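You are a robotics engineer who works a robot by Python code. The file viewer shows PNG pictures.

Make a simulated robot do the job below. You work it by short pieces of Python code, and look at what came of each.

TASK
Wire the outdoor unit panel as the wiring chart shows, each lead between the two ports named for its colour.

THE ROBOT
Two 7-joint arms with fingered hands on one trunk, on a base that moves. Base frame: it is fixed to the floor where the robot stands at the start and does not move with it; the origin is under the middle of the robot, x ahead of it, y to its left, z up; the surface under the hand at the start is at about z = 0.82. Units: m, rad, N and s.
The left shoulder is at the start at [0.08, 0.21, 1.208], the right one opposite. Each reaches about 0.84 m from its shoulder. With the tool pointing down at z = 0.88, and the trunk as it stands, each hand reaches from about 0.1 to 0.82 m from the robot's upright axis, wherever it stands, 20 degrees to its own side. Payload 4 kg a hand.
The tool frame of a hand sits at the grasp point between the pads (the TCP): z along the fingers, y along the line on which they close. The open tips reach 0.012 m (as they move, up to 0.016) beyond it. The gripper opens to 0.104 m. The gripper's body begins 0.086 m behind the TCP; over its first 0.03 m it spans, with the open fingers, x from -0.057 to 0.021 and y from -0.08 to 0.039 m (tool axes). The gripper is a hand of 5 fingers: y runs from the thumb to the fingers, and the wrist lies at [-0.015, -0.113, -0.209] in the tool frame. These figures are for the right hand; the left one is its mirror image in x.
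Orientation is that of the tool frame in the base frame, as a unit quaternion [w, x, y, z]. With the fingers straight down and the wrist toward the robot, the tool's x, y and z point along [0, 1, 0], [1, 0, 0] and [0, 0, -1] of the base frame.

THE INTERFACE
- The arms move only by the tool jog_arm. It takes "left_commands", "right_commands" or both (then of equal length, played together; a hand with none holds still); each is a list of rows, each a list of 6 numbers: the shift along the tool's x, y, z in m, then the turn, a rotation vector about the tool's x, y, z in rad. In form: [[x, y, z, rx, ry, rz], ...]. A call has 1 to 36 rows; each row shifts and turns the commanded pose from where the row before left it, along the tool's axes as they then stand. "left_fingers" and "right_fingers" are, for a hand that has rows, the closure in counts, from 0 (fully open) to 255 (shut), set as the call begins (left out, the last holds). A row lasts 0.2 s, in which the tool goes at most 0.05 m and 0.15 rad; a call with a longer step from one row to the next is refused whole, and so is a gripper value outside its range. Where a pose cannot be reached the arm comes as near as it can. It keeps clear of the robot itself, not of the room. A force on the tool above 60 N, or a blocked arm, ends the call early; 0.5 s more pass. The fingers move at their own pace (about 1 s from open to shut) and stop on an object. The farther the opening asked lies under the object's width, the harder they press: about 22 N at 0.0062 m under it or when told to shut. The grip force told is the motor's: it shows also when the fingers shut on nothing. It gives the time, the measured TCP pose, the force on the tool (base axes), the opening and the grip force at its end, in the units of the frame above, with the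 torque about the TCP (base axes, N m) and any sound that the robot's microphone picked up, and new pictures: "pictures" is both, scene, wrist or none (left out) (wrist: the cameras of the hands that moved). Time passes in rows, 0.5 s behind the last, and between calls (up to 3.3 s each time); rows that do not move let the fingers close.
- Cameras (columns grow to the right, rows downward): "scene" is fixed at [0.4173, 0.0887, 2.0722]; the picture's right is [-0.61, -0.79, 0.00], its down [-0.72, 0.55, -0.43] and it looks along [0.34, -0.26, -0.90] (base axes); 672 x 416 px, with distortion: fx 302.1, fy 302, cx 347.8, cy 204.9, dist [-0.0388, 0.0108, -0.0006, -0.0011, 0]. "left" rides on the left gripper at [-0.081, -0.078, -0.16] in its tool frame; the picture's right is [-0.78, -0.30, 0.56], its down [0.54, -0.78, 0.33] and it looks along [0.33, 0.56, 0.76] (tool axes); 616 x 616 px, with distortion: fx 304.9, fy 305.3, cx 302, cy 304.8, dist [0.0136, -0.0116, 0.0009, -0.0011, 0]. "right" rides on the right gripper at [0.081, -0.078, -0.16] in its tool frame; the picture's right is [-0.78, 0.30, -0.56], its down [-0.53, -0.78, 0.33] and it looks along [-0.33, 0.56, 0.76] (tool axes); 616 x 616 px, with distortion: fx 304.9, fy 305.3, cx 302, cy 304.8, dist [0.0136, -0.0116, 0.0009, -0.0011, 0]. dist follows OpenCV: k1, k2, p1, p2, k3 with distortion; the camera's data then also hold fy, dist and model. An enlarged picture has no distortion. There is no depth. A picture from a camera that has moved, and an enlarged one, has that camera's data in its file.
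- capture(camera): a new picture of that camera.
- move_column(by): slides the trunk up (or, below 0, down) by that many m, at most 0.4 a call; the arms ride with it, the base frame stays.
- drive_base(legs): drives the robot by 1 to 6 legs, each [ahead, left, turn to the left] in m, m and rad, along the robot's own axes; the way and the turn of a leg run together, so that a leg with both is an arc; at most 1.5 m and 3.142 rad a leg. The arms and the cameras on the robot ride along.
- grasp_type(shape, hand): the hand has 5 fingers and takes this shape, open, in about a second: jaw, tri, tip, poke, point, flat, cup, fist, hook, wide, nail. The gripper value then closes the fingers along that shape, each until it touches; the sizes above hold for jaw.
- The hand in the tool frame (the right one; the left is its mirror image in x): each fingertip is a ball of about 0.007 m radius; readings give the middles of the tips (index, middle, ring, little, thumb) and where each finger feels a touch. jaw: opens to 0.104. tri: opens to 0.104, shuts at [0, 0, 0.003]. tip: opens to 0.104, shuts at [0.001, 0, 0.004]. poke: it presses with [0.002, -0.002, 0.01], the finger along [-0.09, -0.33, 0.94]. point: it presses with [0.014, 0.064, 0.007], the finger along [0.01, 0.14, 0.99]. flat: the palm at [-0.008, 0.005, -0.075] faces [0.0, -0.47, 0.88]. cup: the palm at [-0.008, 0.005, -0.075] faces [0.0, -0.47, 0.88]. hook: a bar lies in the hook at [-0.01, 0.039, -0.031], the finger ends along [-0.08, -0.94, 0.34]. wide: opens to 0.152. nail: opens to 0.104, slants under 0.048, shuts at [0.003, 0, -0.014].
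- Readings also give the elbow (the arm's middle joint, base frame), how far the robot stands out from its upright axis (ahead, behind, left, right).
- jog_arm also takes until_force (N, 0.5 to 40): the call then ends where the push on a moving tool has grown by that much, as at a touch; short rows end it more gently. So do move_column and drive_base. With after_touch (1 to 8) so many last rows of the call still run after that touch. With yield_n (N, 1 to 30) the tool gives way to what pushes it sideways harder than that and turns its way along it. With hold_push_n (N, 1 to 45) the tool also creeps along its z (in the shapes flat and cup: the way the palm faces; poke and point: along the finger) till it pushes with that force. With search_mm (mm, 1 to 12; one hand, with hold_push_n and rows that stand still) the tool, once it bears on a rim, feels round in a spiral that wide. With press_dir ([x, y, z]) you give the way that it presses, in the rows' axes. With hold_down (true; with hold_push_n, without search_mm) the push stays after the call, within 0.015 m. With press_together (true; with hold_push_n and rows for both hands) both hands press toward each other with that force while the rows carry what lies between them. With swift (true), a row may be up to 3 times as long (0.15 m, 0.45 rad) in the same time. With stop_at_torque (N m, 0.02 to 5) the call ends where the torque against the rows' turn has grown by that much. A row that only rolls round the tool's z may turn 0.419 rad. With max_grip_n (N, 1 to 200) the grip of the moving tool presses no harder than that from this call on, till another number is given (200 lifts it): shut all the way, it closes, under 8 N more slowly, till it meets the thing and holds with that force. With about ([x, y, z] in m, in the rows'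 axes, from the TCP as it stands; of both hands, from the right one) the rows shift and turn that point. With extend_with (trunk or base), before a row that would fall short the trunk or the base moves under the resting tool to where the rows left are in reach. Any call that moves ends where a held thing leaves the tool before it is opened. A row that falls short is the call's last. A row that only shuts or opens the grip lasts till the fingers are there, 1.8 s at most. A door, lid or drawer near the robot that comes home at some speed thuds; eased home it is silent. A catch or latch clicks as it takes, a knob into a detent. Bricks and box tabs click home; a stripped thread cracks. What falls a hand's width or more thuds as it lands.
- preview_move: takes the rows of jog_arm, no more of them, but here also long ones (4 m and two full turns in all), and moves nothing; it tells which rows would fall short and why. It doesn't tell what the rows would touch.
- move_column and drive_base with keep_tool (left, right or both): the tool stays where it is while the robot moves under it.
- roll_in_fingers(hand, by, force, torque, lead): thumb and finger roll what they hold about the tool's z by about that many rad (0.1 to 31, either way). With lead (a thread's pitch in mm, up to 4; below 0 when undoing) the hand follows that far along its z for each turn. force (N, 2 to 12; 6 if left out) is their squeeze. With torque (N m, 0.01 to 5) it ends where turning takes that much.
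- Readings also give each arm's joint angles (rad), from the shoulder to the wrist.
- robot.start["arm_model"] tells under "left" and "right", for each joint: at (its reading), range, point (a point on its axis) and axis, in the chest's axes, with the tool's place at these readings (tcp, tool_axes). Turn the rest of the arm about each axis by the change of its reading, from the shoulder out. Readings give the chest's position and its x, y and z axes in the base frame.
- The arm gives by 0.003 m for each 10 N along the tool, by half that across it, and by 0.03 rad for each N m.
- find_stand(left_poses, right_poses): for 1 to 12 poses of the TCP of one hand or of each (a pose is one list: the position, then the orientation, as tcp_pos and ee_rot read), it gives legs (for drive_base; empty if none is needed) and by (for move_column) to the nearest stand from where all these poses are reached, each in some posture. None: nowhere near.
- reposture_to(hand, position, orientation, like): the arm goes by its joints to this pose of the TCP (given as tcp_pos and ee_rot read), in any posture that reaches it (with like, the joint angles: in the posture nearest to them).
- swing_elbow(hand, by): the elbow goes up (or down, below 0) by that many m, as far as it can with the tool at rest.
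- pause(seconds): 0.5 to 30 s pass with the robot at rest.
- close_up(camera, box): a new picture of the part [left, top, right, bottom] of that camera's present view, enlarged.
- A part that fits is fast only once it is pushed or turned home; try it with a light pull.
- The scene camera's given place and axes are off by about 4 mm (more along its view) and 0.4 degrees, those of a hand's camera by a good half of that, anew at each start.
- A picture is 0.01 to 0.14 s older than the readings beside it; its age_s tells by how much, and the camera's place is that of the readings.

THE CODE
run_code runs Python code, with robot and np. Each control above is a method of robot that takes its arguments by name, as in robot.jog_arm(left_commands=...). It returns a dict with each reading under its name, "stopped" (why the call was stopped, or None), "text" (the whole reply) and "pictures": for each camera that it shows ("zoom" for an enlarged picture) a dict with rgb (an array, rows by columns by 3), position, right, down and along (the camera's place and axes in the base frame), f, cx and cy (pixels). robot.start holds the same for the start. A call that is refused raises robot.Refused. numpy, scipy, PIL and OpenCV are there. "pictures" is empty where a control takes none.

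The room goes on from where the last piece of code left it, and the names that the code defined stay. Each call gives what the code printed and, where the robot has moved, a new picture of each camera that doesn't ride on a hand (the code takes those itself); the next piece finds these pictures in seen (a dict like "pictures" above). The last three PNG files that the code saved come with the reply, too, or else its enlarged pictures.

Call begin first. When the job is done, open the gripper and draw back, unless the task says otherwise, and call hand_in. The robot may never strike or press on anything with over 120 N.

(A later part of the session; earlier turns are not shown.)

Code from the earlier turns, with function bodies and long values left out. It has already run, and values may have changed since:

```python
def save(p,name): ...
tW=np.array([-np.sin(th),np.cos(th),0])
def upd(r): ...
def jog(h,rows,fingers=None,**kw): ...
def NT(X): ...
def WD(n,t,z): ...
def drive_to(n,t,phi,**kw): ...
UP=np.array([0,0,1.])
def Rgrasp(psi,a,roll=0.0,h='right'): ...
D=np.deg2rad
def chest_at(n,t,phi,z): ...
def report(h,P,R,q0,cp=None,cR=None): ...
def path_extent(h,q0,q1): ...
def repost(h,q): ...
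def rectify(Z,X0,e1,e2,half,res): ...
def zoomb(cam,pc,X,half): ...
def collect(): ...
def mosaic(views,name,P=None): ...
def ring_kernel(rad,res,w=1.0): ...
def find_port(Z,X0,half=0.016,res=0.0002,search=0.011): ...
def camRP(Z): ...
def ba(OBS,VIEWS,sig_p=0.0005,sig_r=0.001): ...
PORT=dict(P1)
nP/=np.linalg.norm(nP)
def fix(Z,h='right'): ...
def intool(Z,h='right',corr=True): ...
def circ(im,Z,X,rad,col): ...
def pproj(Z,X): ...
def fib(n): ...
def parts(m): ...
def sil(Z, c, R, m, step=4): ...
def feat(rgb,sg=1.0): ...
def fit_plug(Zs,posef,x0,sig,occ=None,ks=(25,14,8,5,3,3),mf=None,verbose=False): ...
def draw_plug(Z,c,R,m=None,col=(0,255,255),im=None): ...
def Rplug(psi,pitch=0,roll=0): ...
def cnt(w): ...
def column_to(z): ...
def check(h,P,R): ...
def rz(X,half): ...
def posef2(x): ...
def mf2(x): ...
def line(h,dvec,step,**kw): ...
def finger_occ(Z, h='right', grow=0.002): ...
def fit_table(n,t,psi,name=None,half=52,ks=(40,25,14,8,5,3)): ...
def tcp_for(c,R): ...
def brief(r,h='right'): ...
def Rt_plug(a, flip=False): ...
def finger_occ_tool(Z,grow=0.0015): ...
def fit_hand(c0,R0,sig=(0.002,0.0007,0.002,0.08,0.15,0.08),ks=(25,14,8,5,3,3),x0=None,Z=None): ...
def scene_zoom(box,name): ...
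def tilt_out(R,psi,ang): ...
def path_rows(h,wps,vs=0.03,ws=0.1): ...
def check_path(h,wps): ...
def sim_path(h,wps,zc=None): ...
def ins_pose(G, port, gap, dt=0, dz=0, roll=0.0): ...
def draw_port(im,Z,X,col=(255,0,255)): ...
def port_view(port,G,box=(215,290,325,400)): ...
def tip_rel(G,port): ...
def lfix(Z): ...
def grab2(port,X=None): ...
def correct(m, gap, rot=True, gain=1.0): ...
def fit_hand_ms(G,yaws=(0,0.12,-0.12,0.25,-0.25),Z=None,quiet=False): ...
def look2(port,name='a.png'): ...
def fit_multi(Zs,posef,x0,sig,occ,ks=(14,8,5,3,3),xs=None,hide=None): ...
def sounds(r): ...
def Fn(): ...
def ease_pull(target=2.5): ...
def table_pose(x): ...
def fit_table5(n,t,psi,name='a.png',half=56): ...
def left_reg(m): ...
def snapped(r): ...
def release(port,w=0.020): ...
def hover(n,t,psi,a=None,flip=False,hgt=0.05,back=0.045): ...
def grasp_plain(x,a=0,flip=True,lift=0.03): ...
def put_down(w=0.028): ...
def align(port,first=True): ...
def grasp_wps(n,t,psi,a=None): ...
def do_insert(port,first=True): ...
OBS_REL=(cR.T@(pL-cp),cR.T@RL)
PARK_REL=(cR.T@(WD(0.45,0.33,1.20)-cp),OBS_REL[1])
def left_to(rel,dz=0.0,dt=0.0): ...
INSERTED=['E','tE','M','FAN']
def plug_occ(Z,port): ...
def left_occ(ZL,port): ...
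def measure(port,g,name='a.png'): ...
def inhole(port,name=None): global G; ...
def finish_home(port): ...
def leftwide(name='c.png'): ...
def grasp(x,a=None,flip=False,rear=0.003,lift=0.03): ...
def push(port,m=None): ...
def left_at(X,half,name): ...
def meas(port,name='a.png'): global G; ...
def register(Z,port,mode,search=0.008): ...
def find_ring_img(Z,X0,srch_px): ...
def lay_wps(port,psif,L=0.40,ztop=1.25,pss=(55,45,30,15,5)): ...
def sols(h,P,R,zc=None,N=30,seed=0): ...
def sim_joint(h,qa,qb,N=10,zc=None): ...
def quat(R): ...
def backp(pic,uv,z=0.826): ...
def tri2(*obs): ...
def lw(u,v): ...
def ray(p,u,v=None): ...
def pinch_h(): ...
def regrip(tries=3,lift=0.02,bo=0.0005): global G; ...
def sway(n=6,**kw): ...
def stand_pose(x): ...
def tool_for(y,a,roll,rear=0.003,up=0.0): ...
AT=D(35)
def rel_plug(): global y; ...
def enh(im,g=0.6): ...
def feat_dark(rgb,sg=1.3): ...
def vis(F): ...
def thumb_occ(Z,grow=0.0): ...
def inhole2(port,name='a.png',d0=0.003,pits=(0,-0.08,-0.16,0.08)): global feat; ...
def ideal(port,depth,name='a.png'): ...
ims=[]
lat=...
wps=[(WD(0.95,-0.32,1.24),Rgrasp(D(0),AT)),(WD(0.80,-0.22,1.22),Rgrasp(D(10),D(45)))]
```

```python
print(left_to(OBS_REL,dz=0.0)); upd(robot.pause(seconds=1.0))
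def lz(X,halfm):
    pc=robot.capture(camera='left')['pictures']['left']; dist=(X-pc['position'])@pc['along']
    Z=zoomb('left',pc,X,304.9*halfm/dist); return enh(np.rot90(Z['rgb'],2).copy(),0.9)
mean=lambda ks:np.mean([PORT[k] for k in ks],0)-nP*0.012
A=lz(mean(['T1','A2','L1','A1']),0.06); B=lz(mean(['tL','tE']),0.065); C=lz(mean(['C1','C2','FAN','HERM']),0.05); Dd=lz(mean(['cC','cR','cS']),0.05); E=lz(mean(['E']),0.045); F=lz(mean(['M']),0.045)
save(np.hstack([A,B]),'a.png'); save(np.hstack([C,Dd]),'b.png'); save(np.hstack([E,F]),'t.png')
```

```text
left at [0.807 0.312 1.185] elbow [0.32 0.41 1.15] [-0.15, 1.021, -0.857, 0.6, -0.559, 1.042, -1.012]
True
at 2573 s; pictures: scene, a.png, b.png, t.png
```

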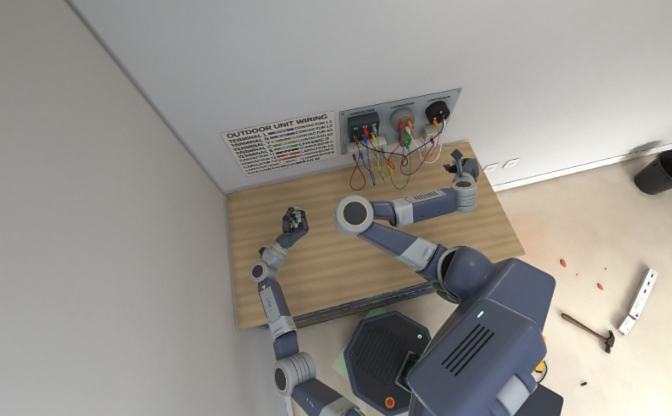

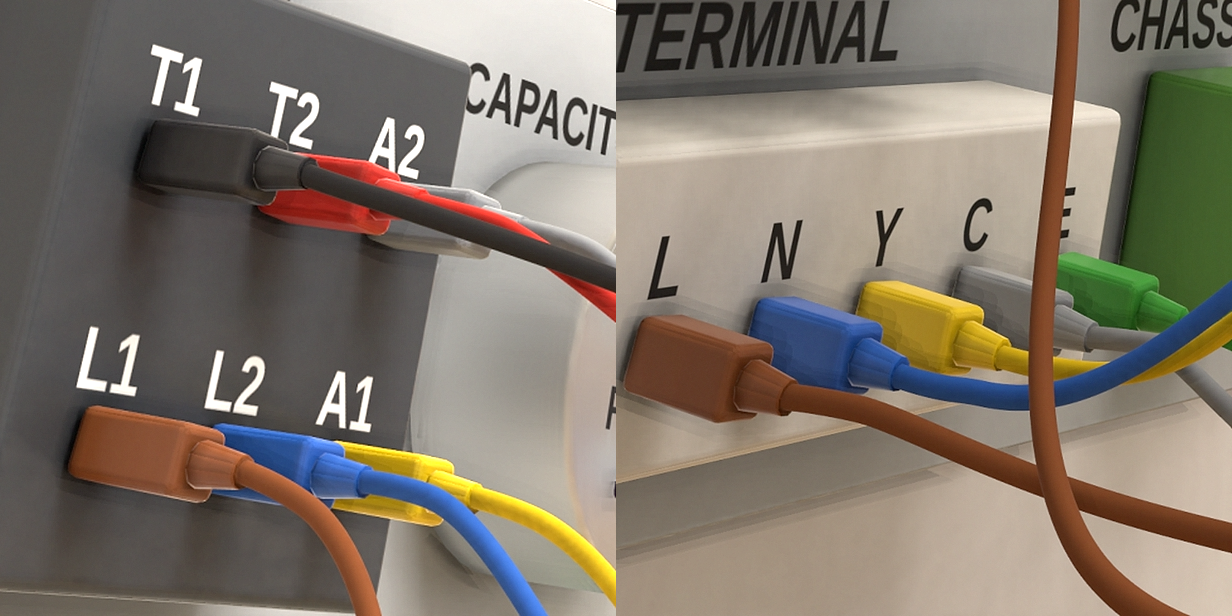

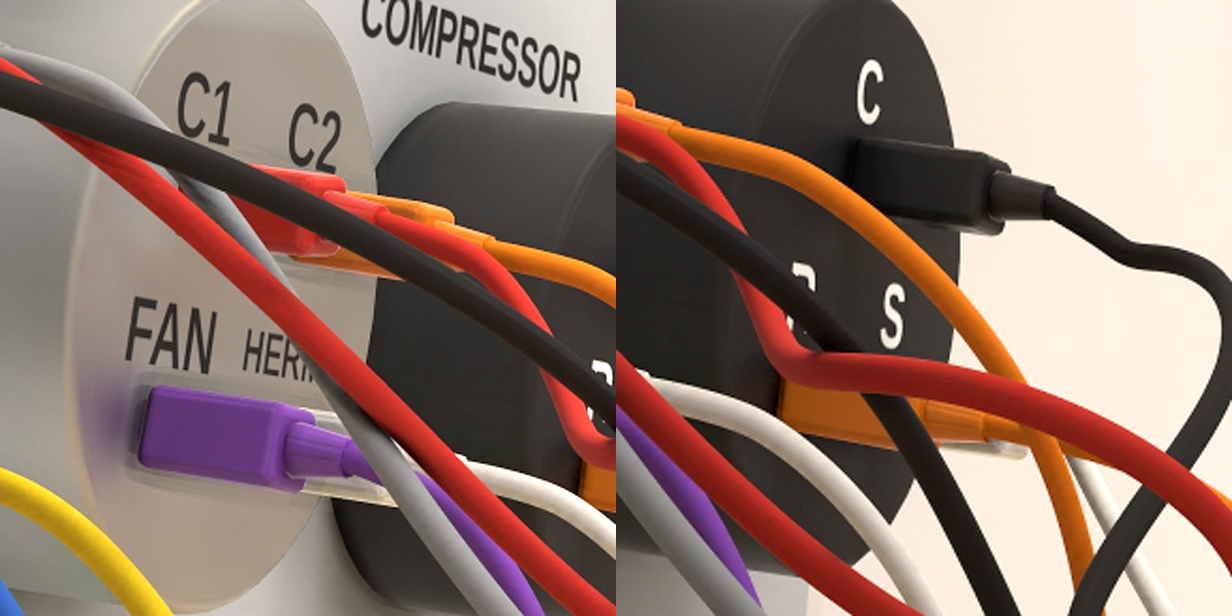

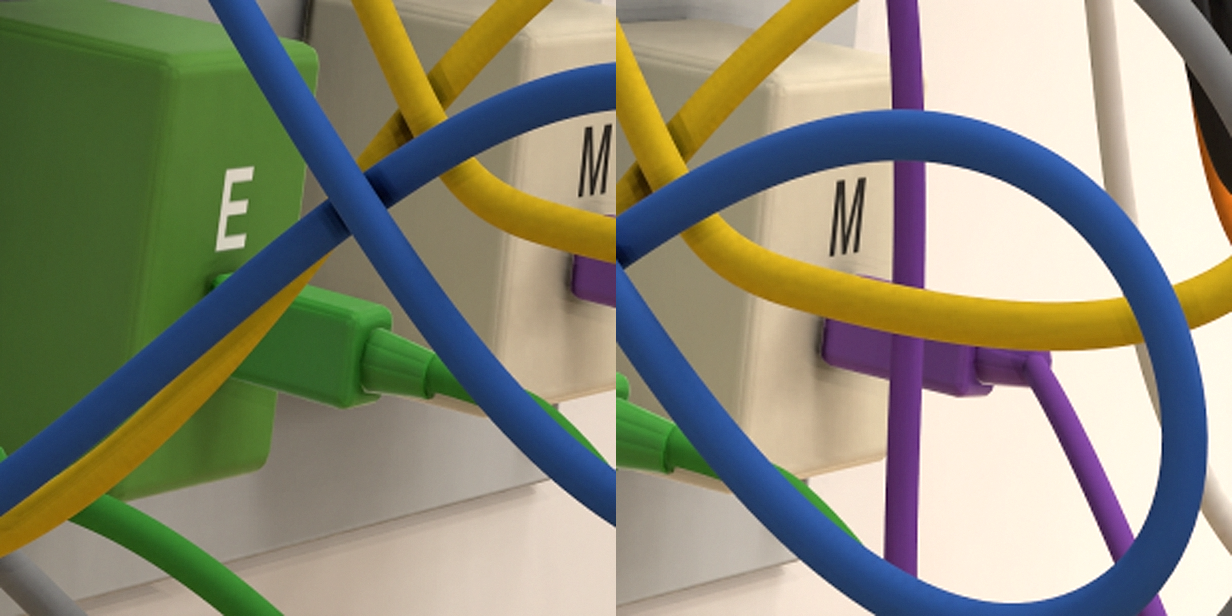

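```python
print(left_to(PARK_REL,dt=0.05))
def rzm(X,halfm):
    pc=robot.capture(camera='right')['pictures']['right']; dist=(X-pc['position'])@pc['along']
    return enh(zoomb('right',pc,X,304.9*halfm/dist)['rgb'],0.95)
out=[]
for P,grp in ((WD(1.02,-0.22,1.23),[['C1','C2','FAN','HERM'],['cC','cR','cS']]),(WD(1.02,-0.06,1.23),[['T1','A2','L1','A1'],['tL','tE']])):
    w=[(P,Rgrasp(D(0),AT))]
    if check_path('right',w):
        r=jog('right',path_rows('right',w,0.025,0.08)); upd(robot.pause(seconds=0.6))
        out.append(np.hstack([rzm(mean(g),0.06) for g in grp]))
        if len(out)==1: out.append(np.hstack([rzm(mean(['E']),0.04),rzm(mean(['M']),0.04)]))
for im,nm in zip(out,('a.png','b.png','t.png')): save(im,nm)
```

```text
left at [0.449 0.381 1.266] elbow [0.04 0.38 1.07] [1.29, 0.623, -1.257, 1.878, -0.801, 1.312, -0.347]
True
at 2585 s; pictures: scene, a.png, b.png, t.png
```

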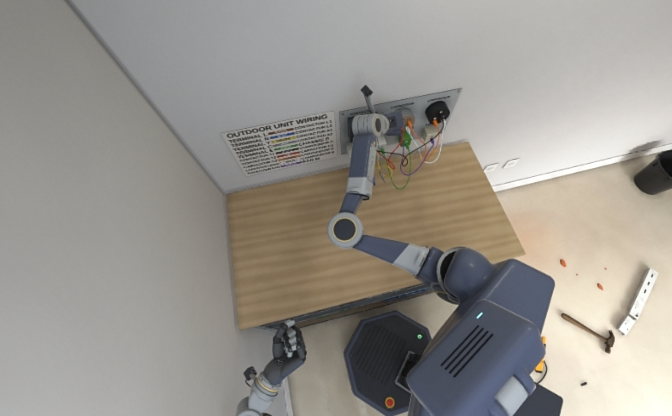

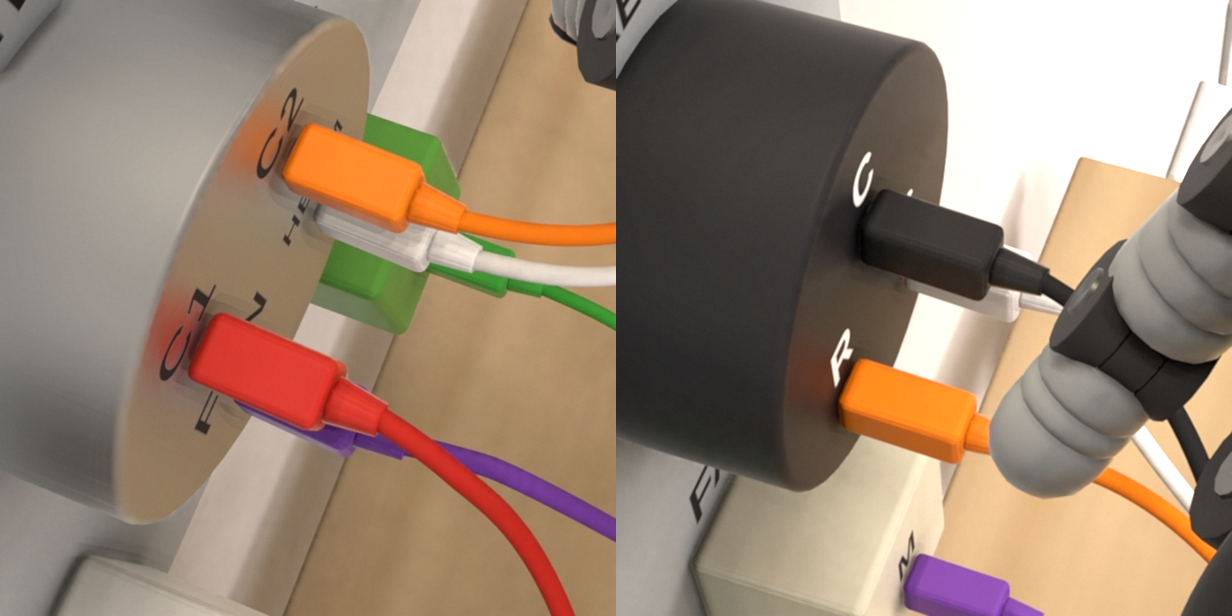

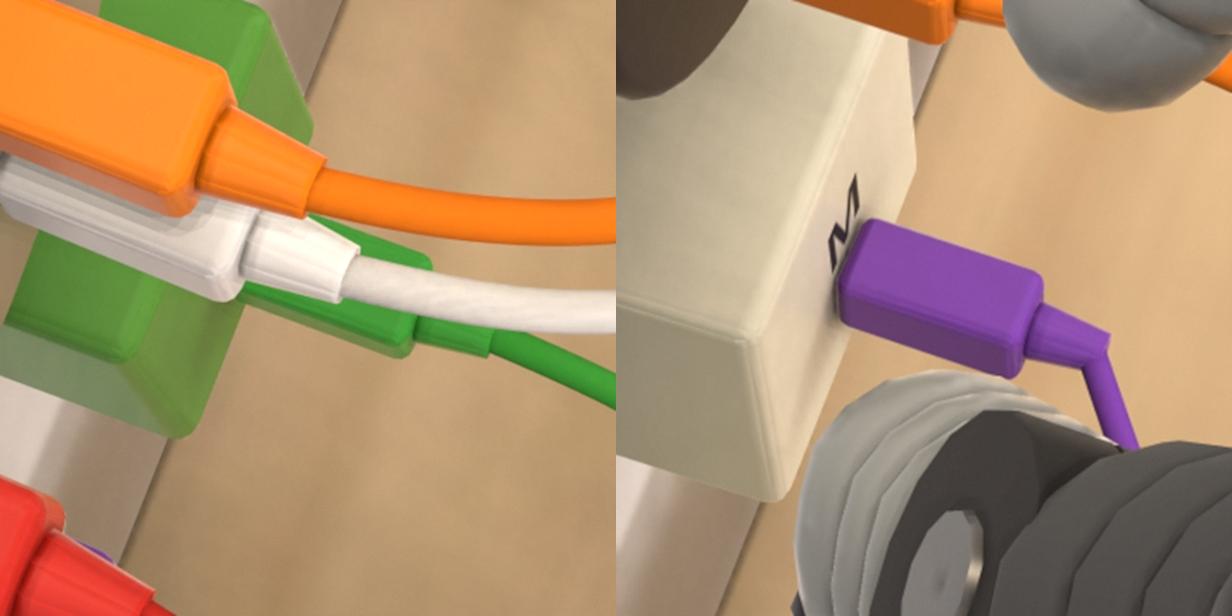

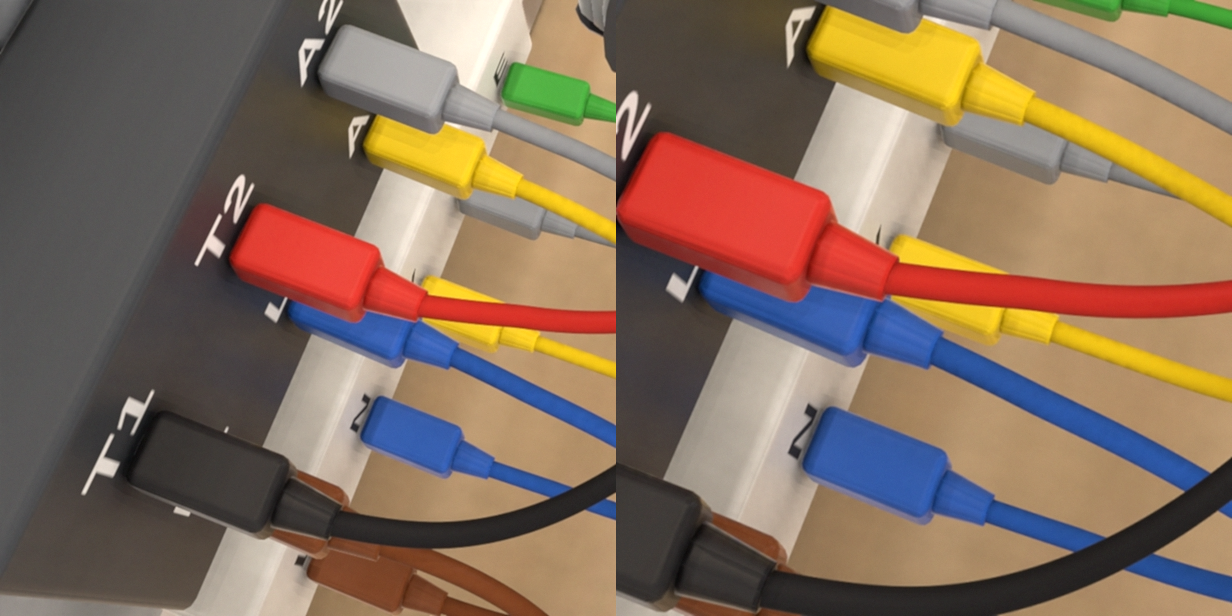

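```python
wps=[(WD(0.90,-0.16,1.25),Rgrasp(D(0),D(30))),(WD(0.70,-0.30,1.15),Rgrasp(D(-5),D(15)))]
sim_path('right',wps)
if check_path('right',wps):
    r=jog('right',path_rows('right',wps,0.025,0.08))
    r=jog('right',[[0]*6]*5,fingers=0); brief(r)
r=upd(robot.pause(seconds=5)); print(r['text'][:1500])
scene_zoom([335,85,470,195],'a.png')
```

```text
[-0.09  1.75  1.32  1.69 -1.9  -0.99  0.91] 0.0 0.0 [0.61 0.19 1.36] [ 0.78 -0.05  1.42]
[ 0.25  1.72  1.49  2.16 -1.51 -0.9   0.04] 0.0 0.0 [0.68 0.12 1.36] [ 0.64 -0.18  1.35]
tcp [ 0.6988 -0.2967  1.1493] F [ 0.5 -0.1  0.6] w 0.1038 gf 0.1 tips [-0.0001, 0.0591, 0.0023] [-0.0003, -0.0601, 0.0021] touch None []
clock: 2595.6
left_tcp_pos: [0.561, 0.172, 1.2661]
left_ee_rot: [0.055, 0.392, -0.255, 0.882]
left_wrist_force: [-0.6, 0.0, 0.6]
left_mean force: [-0.01, -0.01, 0.0]
left_torque: [0.0, 0.01, -0.04]
left_gripper_width: 0.0958
left_gripper_force: 0.0
left_shape: fist
left_fingertips: [[-0.0056, -0.0048, -0.0579], [0.0107, -0.0069, -0.0574], [0.0252, -0.0101, -0.0617], [0.0372, -0.0108, -0.0676], [-0.02, 0.0182, -0.0188]]
left_joint angles: [1.299, 0.632, -1.271, 1.88, -0.792, 1.306, -0.356]
left_elbow: [0.1775, 0.3397, 1.07]
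right_tcp_pos: [0.5254, -0.548, 1.1493]
right_ee_rot: [0.031, 0.962, -0.241, 0.127]
right_wrist_force: [0.0, 0.2, -0.4]
right_mean force: [0.08, -0.05, -0.04]
right_torque: [0.0, 0.01, -0.03]
right_gripper_width: 0.1038
right_gripper_force: 0.1
right_shape: tip
right_fingertips: [[-0.0001, 0.0591, 0.0023], [-0.0093, -0.0039, -0.047], [-0.0255, -0.007, -0.0558], [-0.0364, -0.0082, -0.0618], [-0.0003, -0.0601, 0.0021]]
right_joint angles: [0.243, 1.862, 1.566, 2.164, -1.569, -0.759, 0.028]
right_elbow: [0.6572, -0.155, 1.4015]
trunk travel left (down, up): [-0.688, 0.152]
robot x, y, heading: [0.2236, -0.0556, 0.388]
stands out: [0.44, 0.27, 0.449, 0.622]
chest position: [0.226, -0.0539, 1.3136]
chest axes: [[0.9262, 0.377, -0.0018], [-0.377, 0.9262, 0.0002], [0.0018, 0.0005, 1.0]]
at 2596 s; pictures: scene, a.png
```

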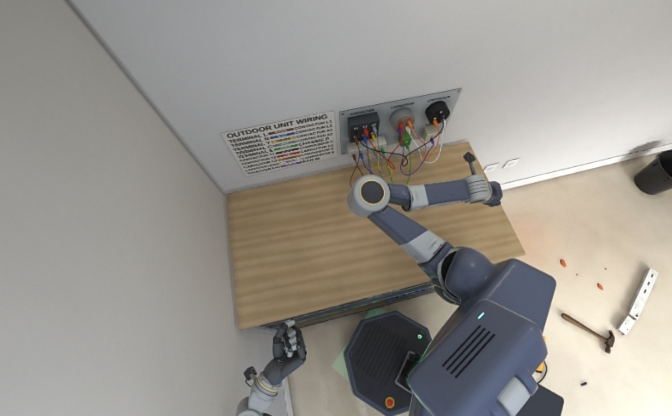

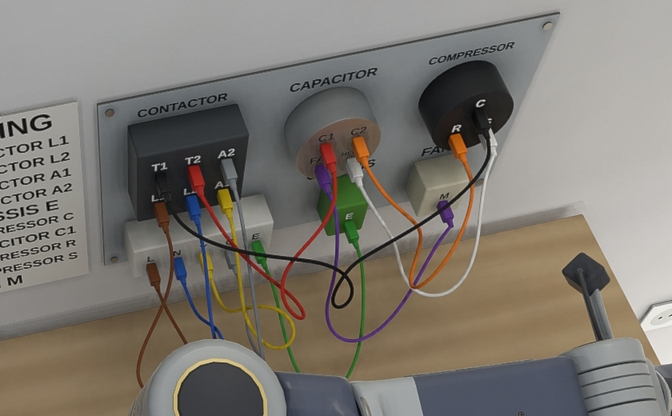

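```python
r=upd(robot.grasp_type(shape='jaw',hand='left')); r=upd(robot.pause(seconds=1))
print(r['left_gripper_width'],r['left_shape'],r['left_wrist_force'],r['right_gripper_width'],r['stopped'],sounds(r))
scene_zoom([335,85,470,195],'a.png')
```

```text
0.0971 jaw [-0.2, -1.2, 0.3] 0.1038 None []
at 2598 s; pictures: scene, a.png
```

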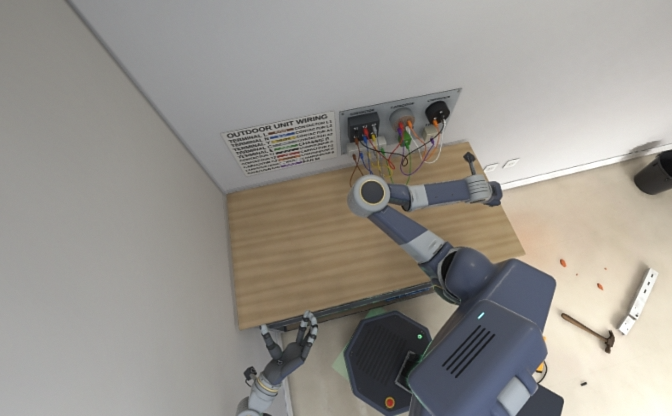

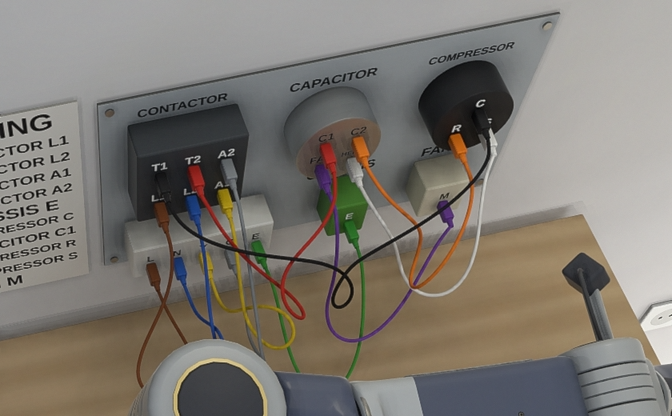

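Request:
hand_in()

```text
Handed in.
```

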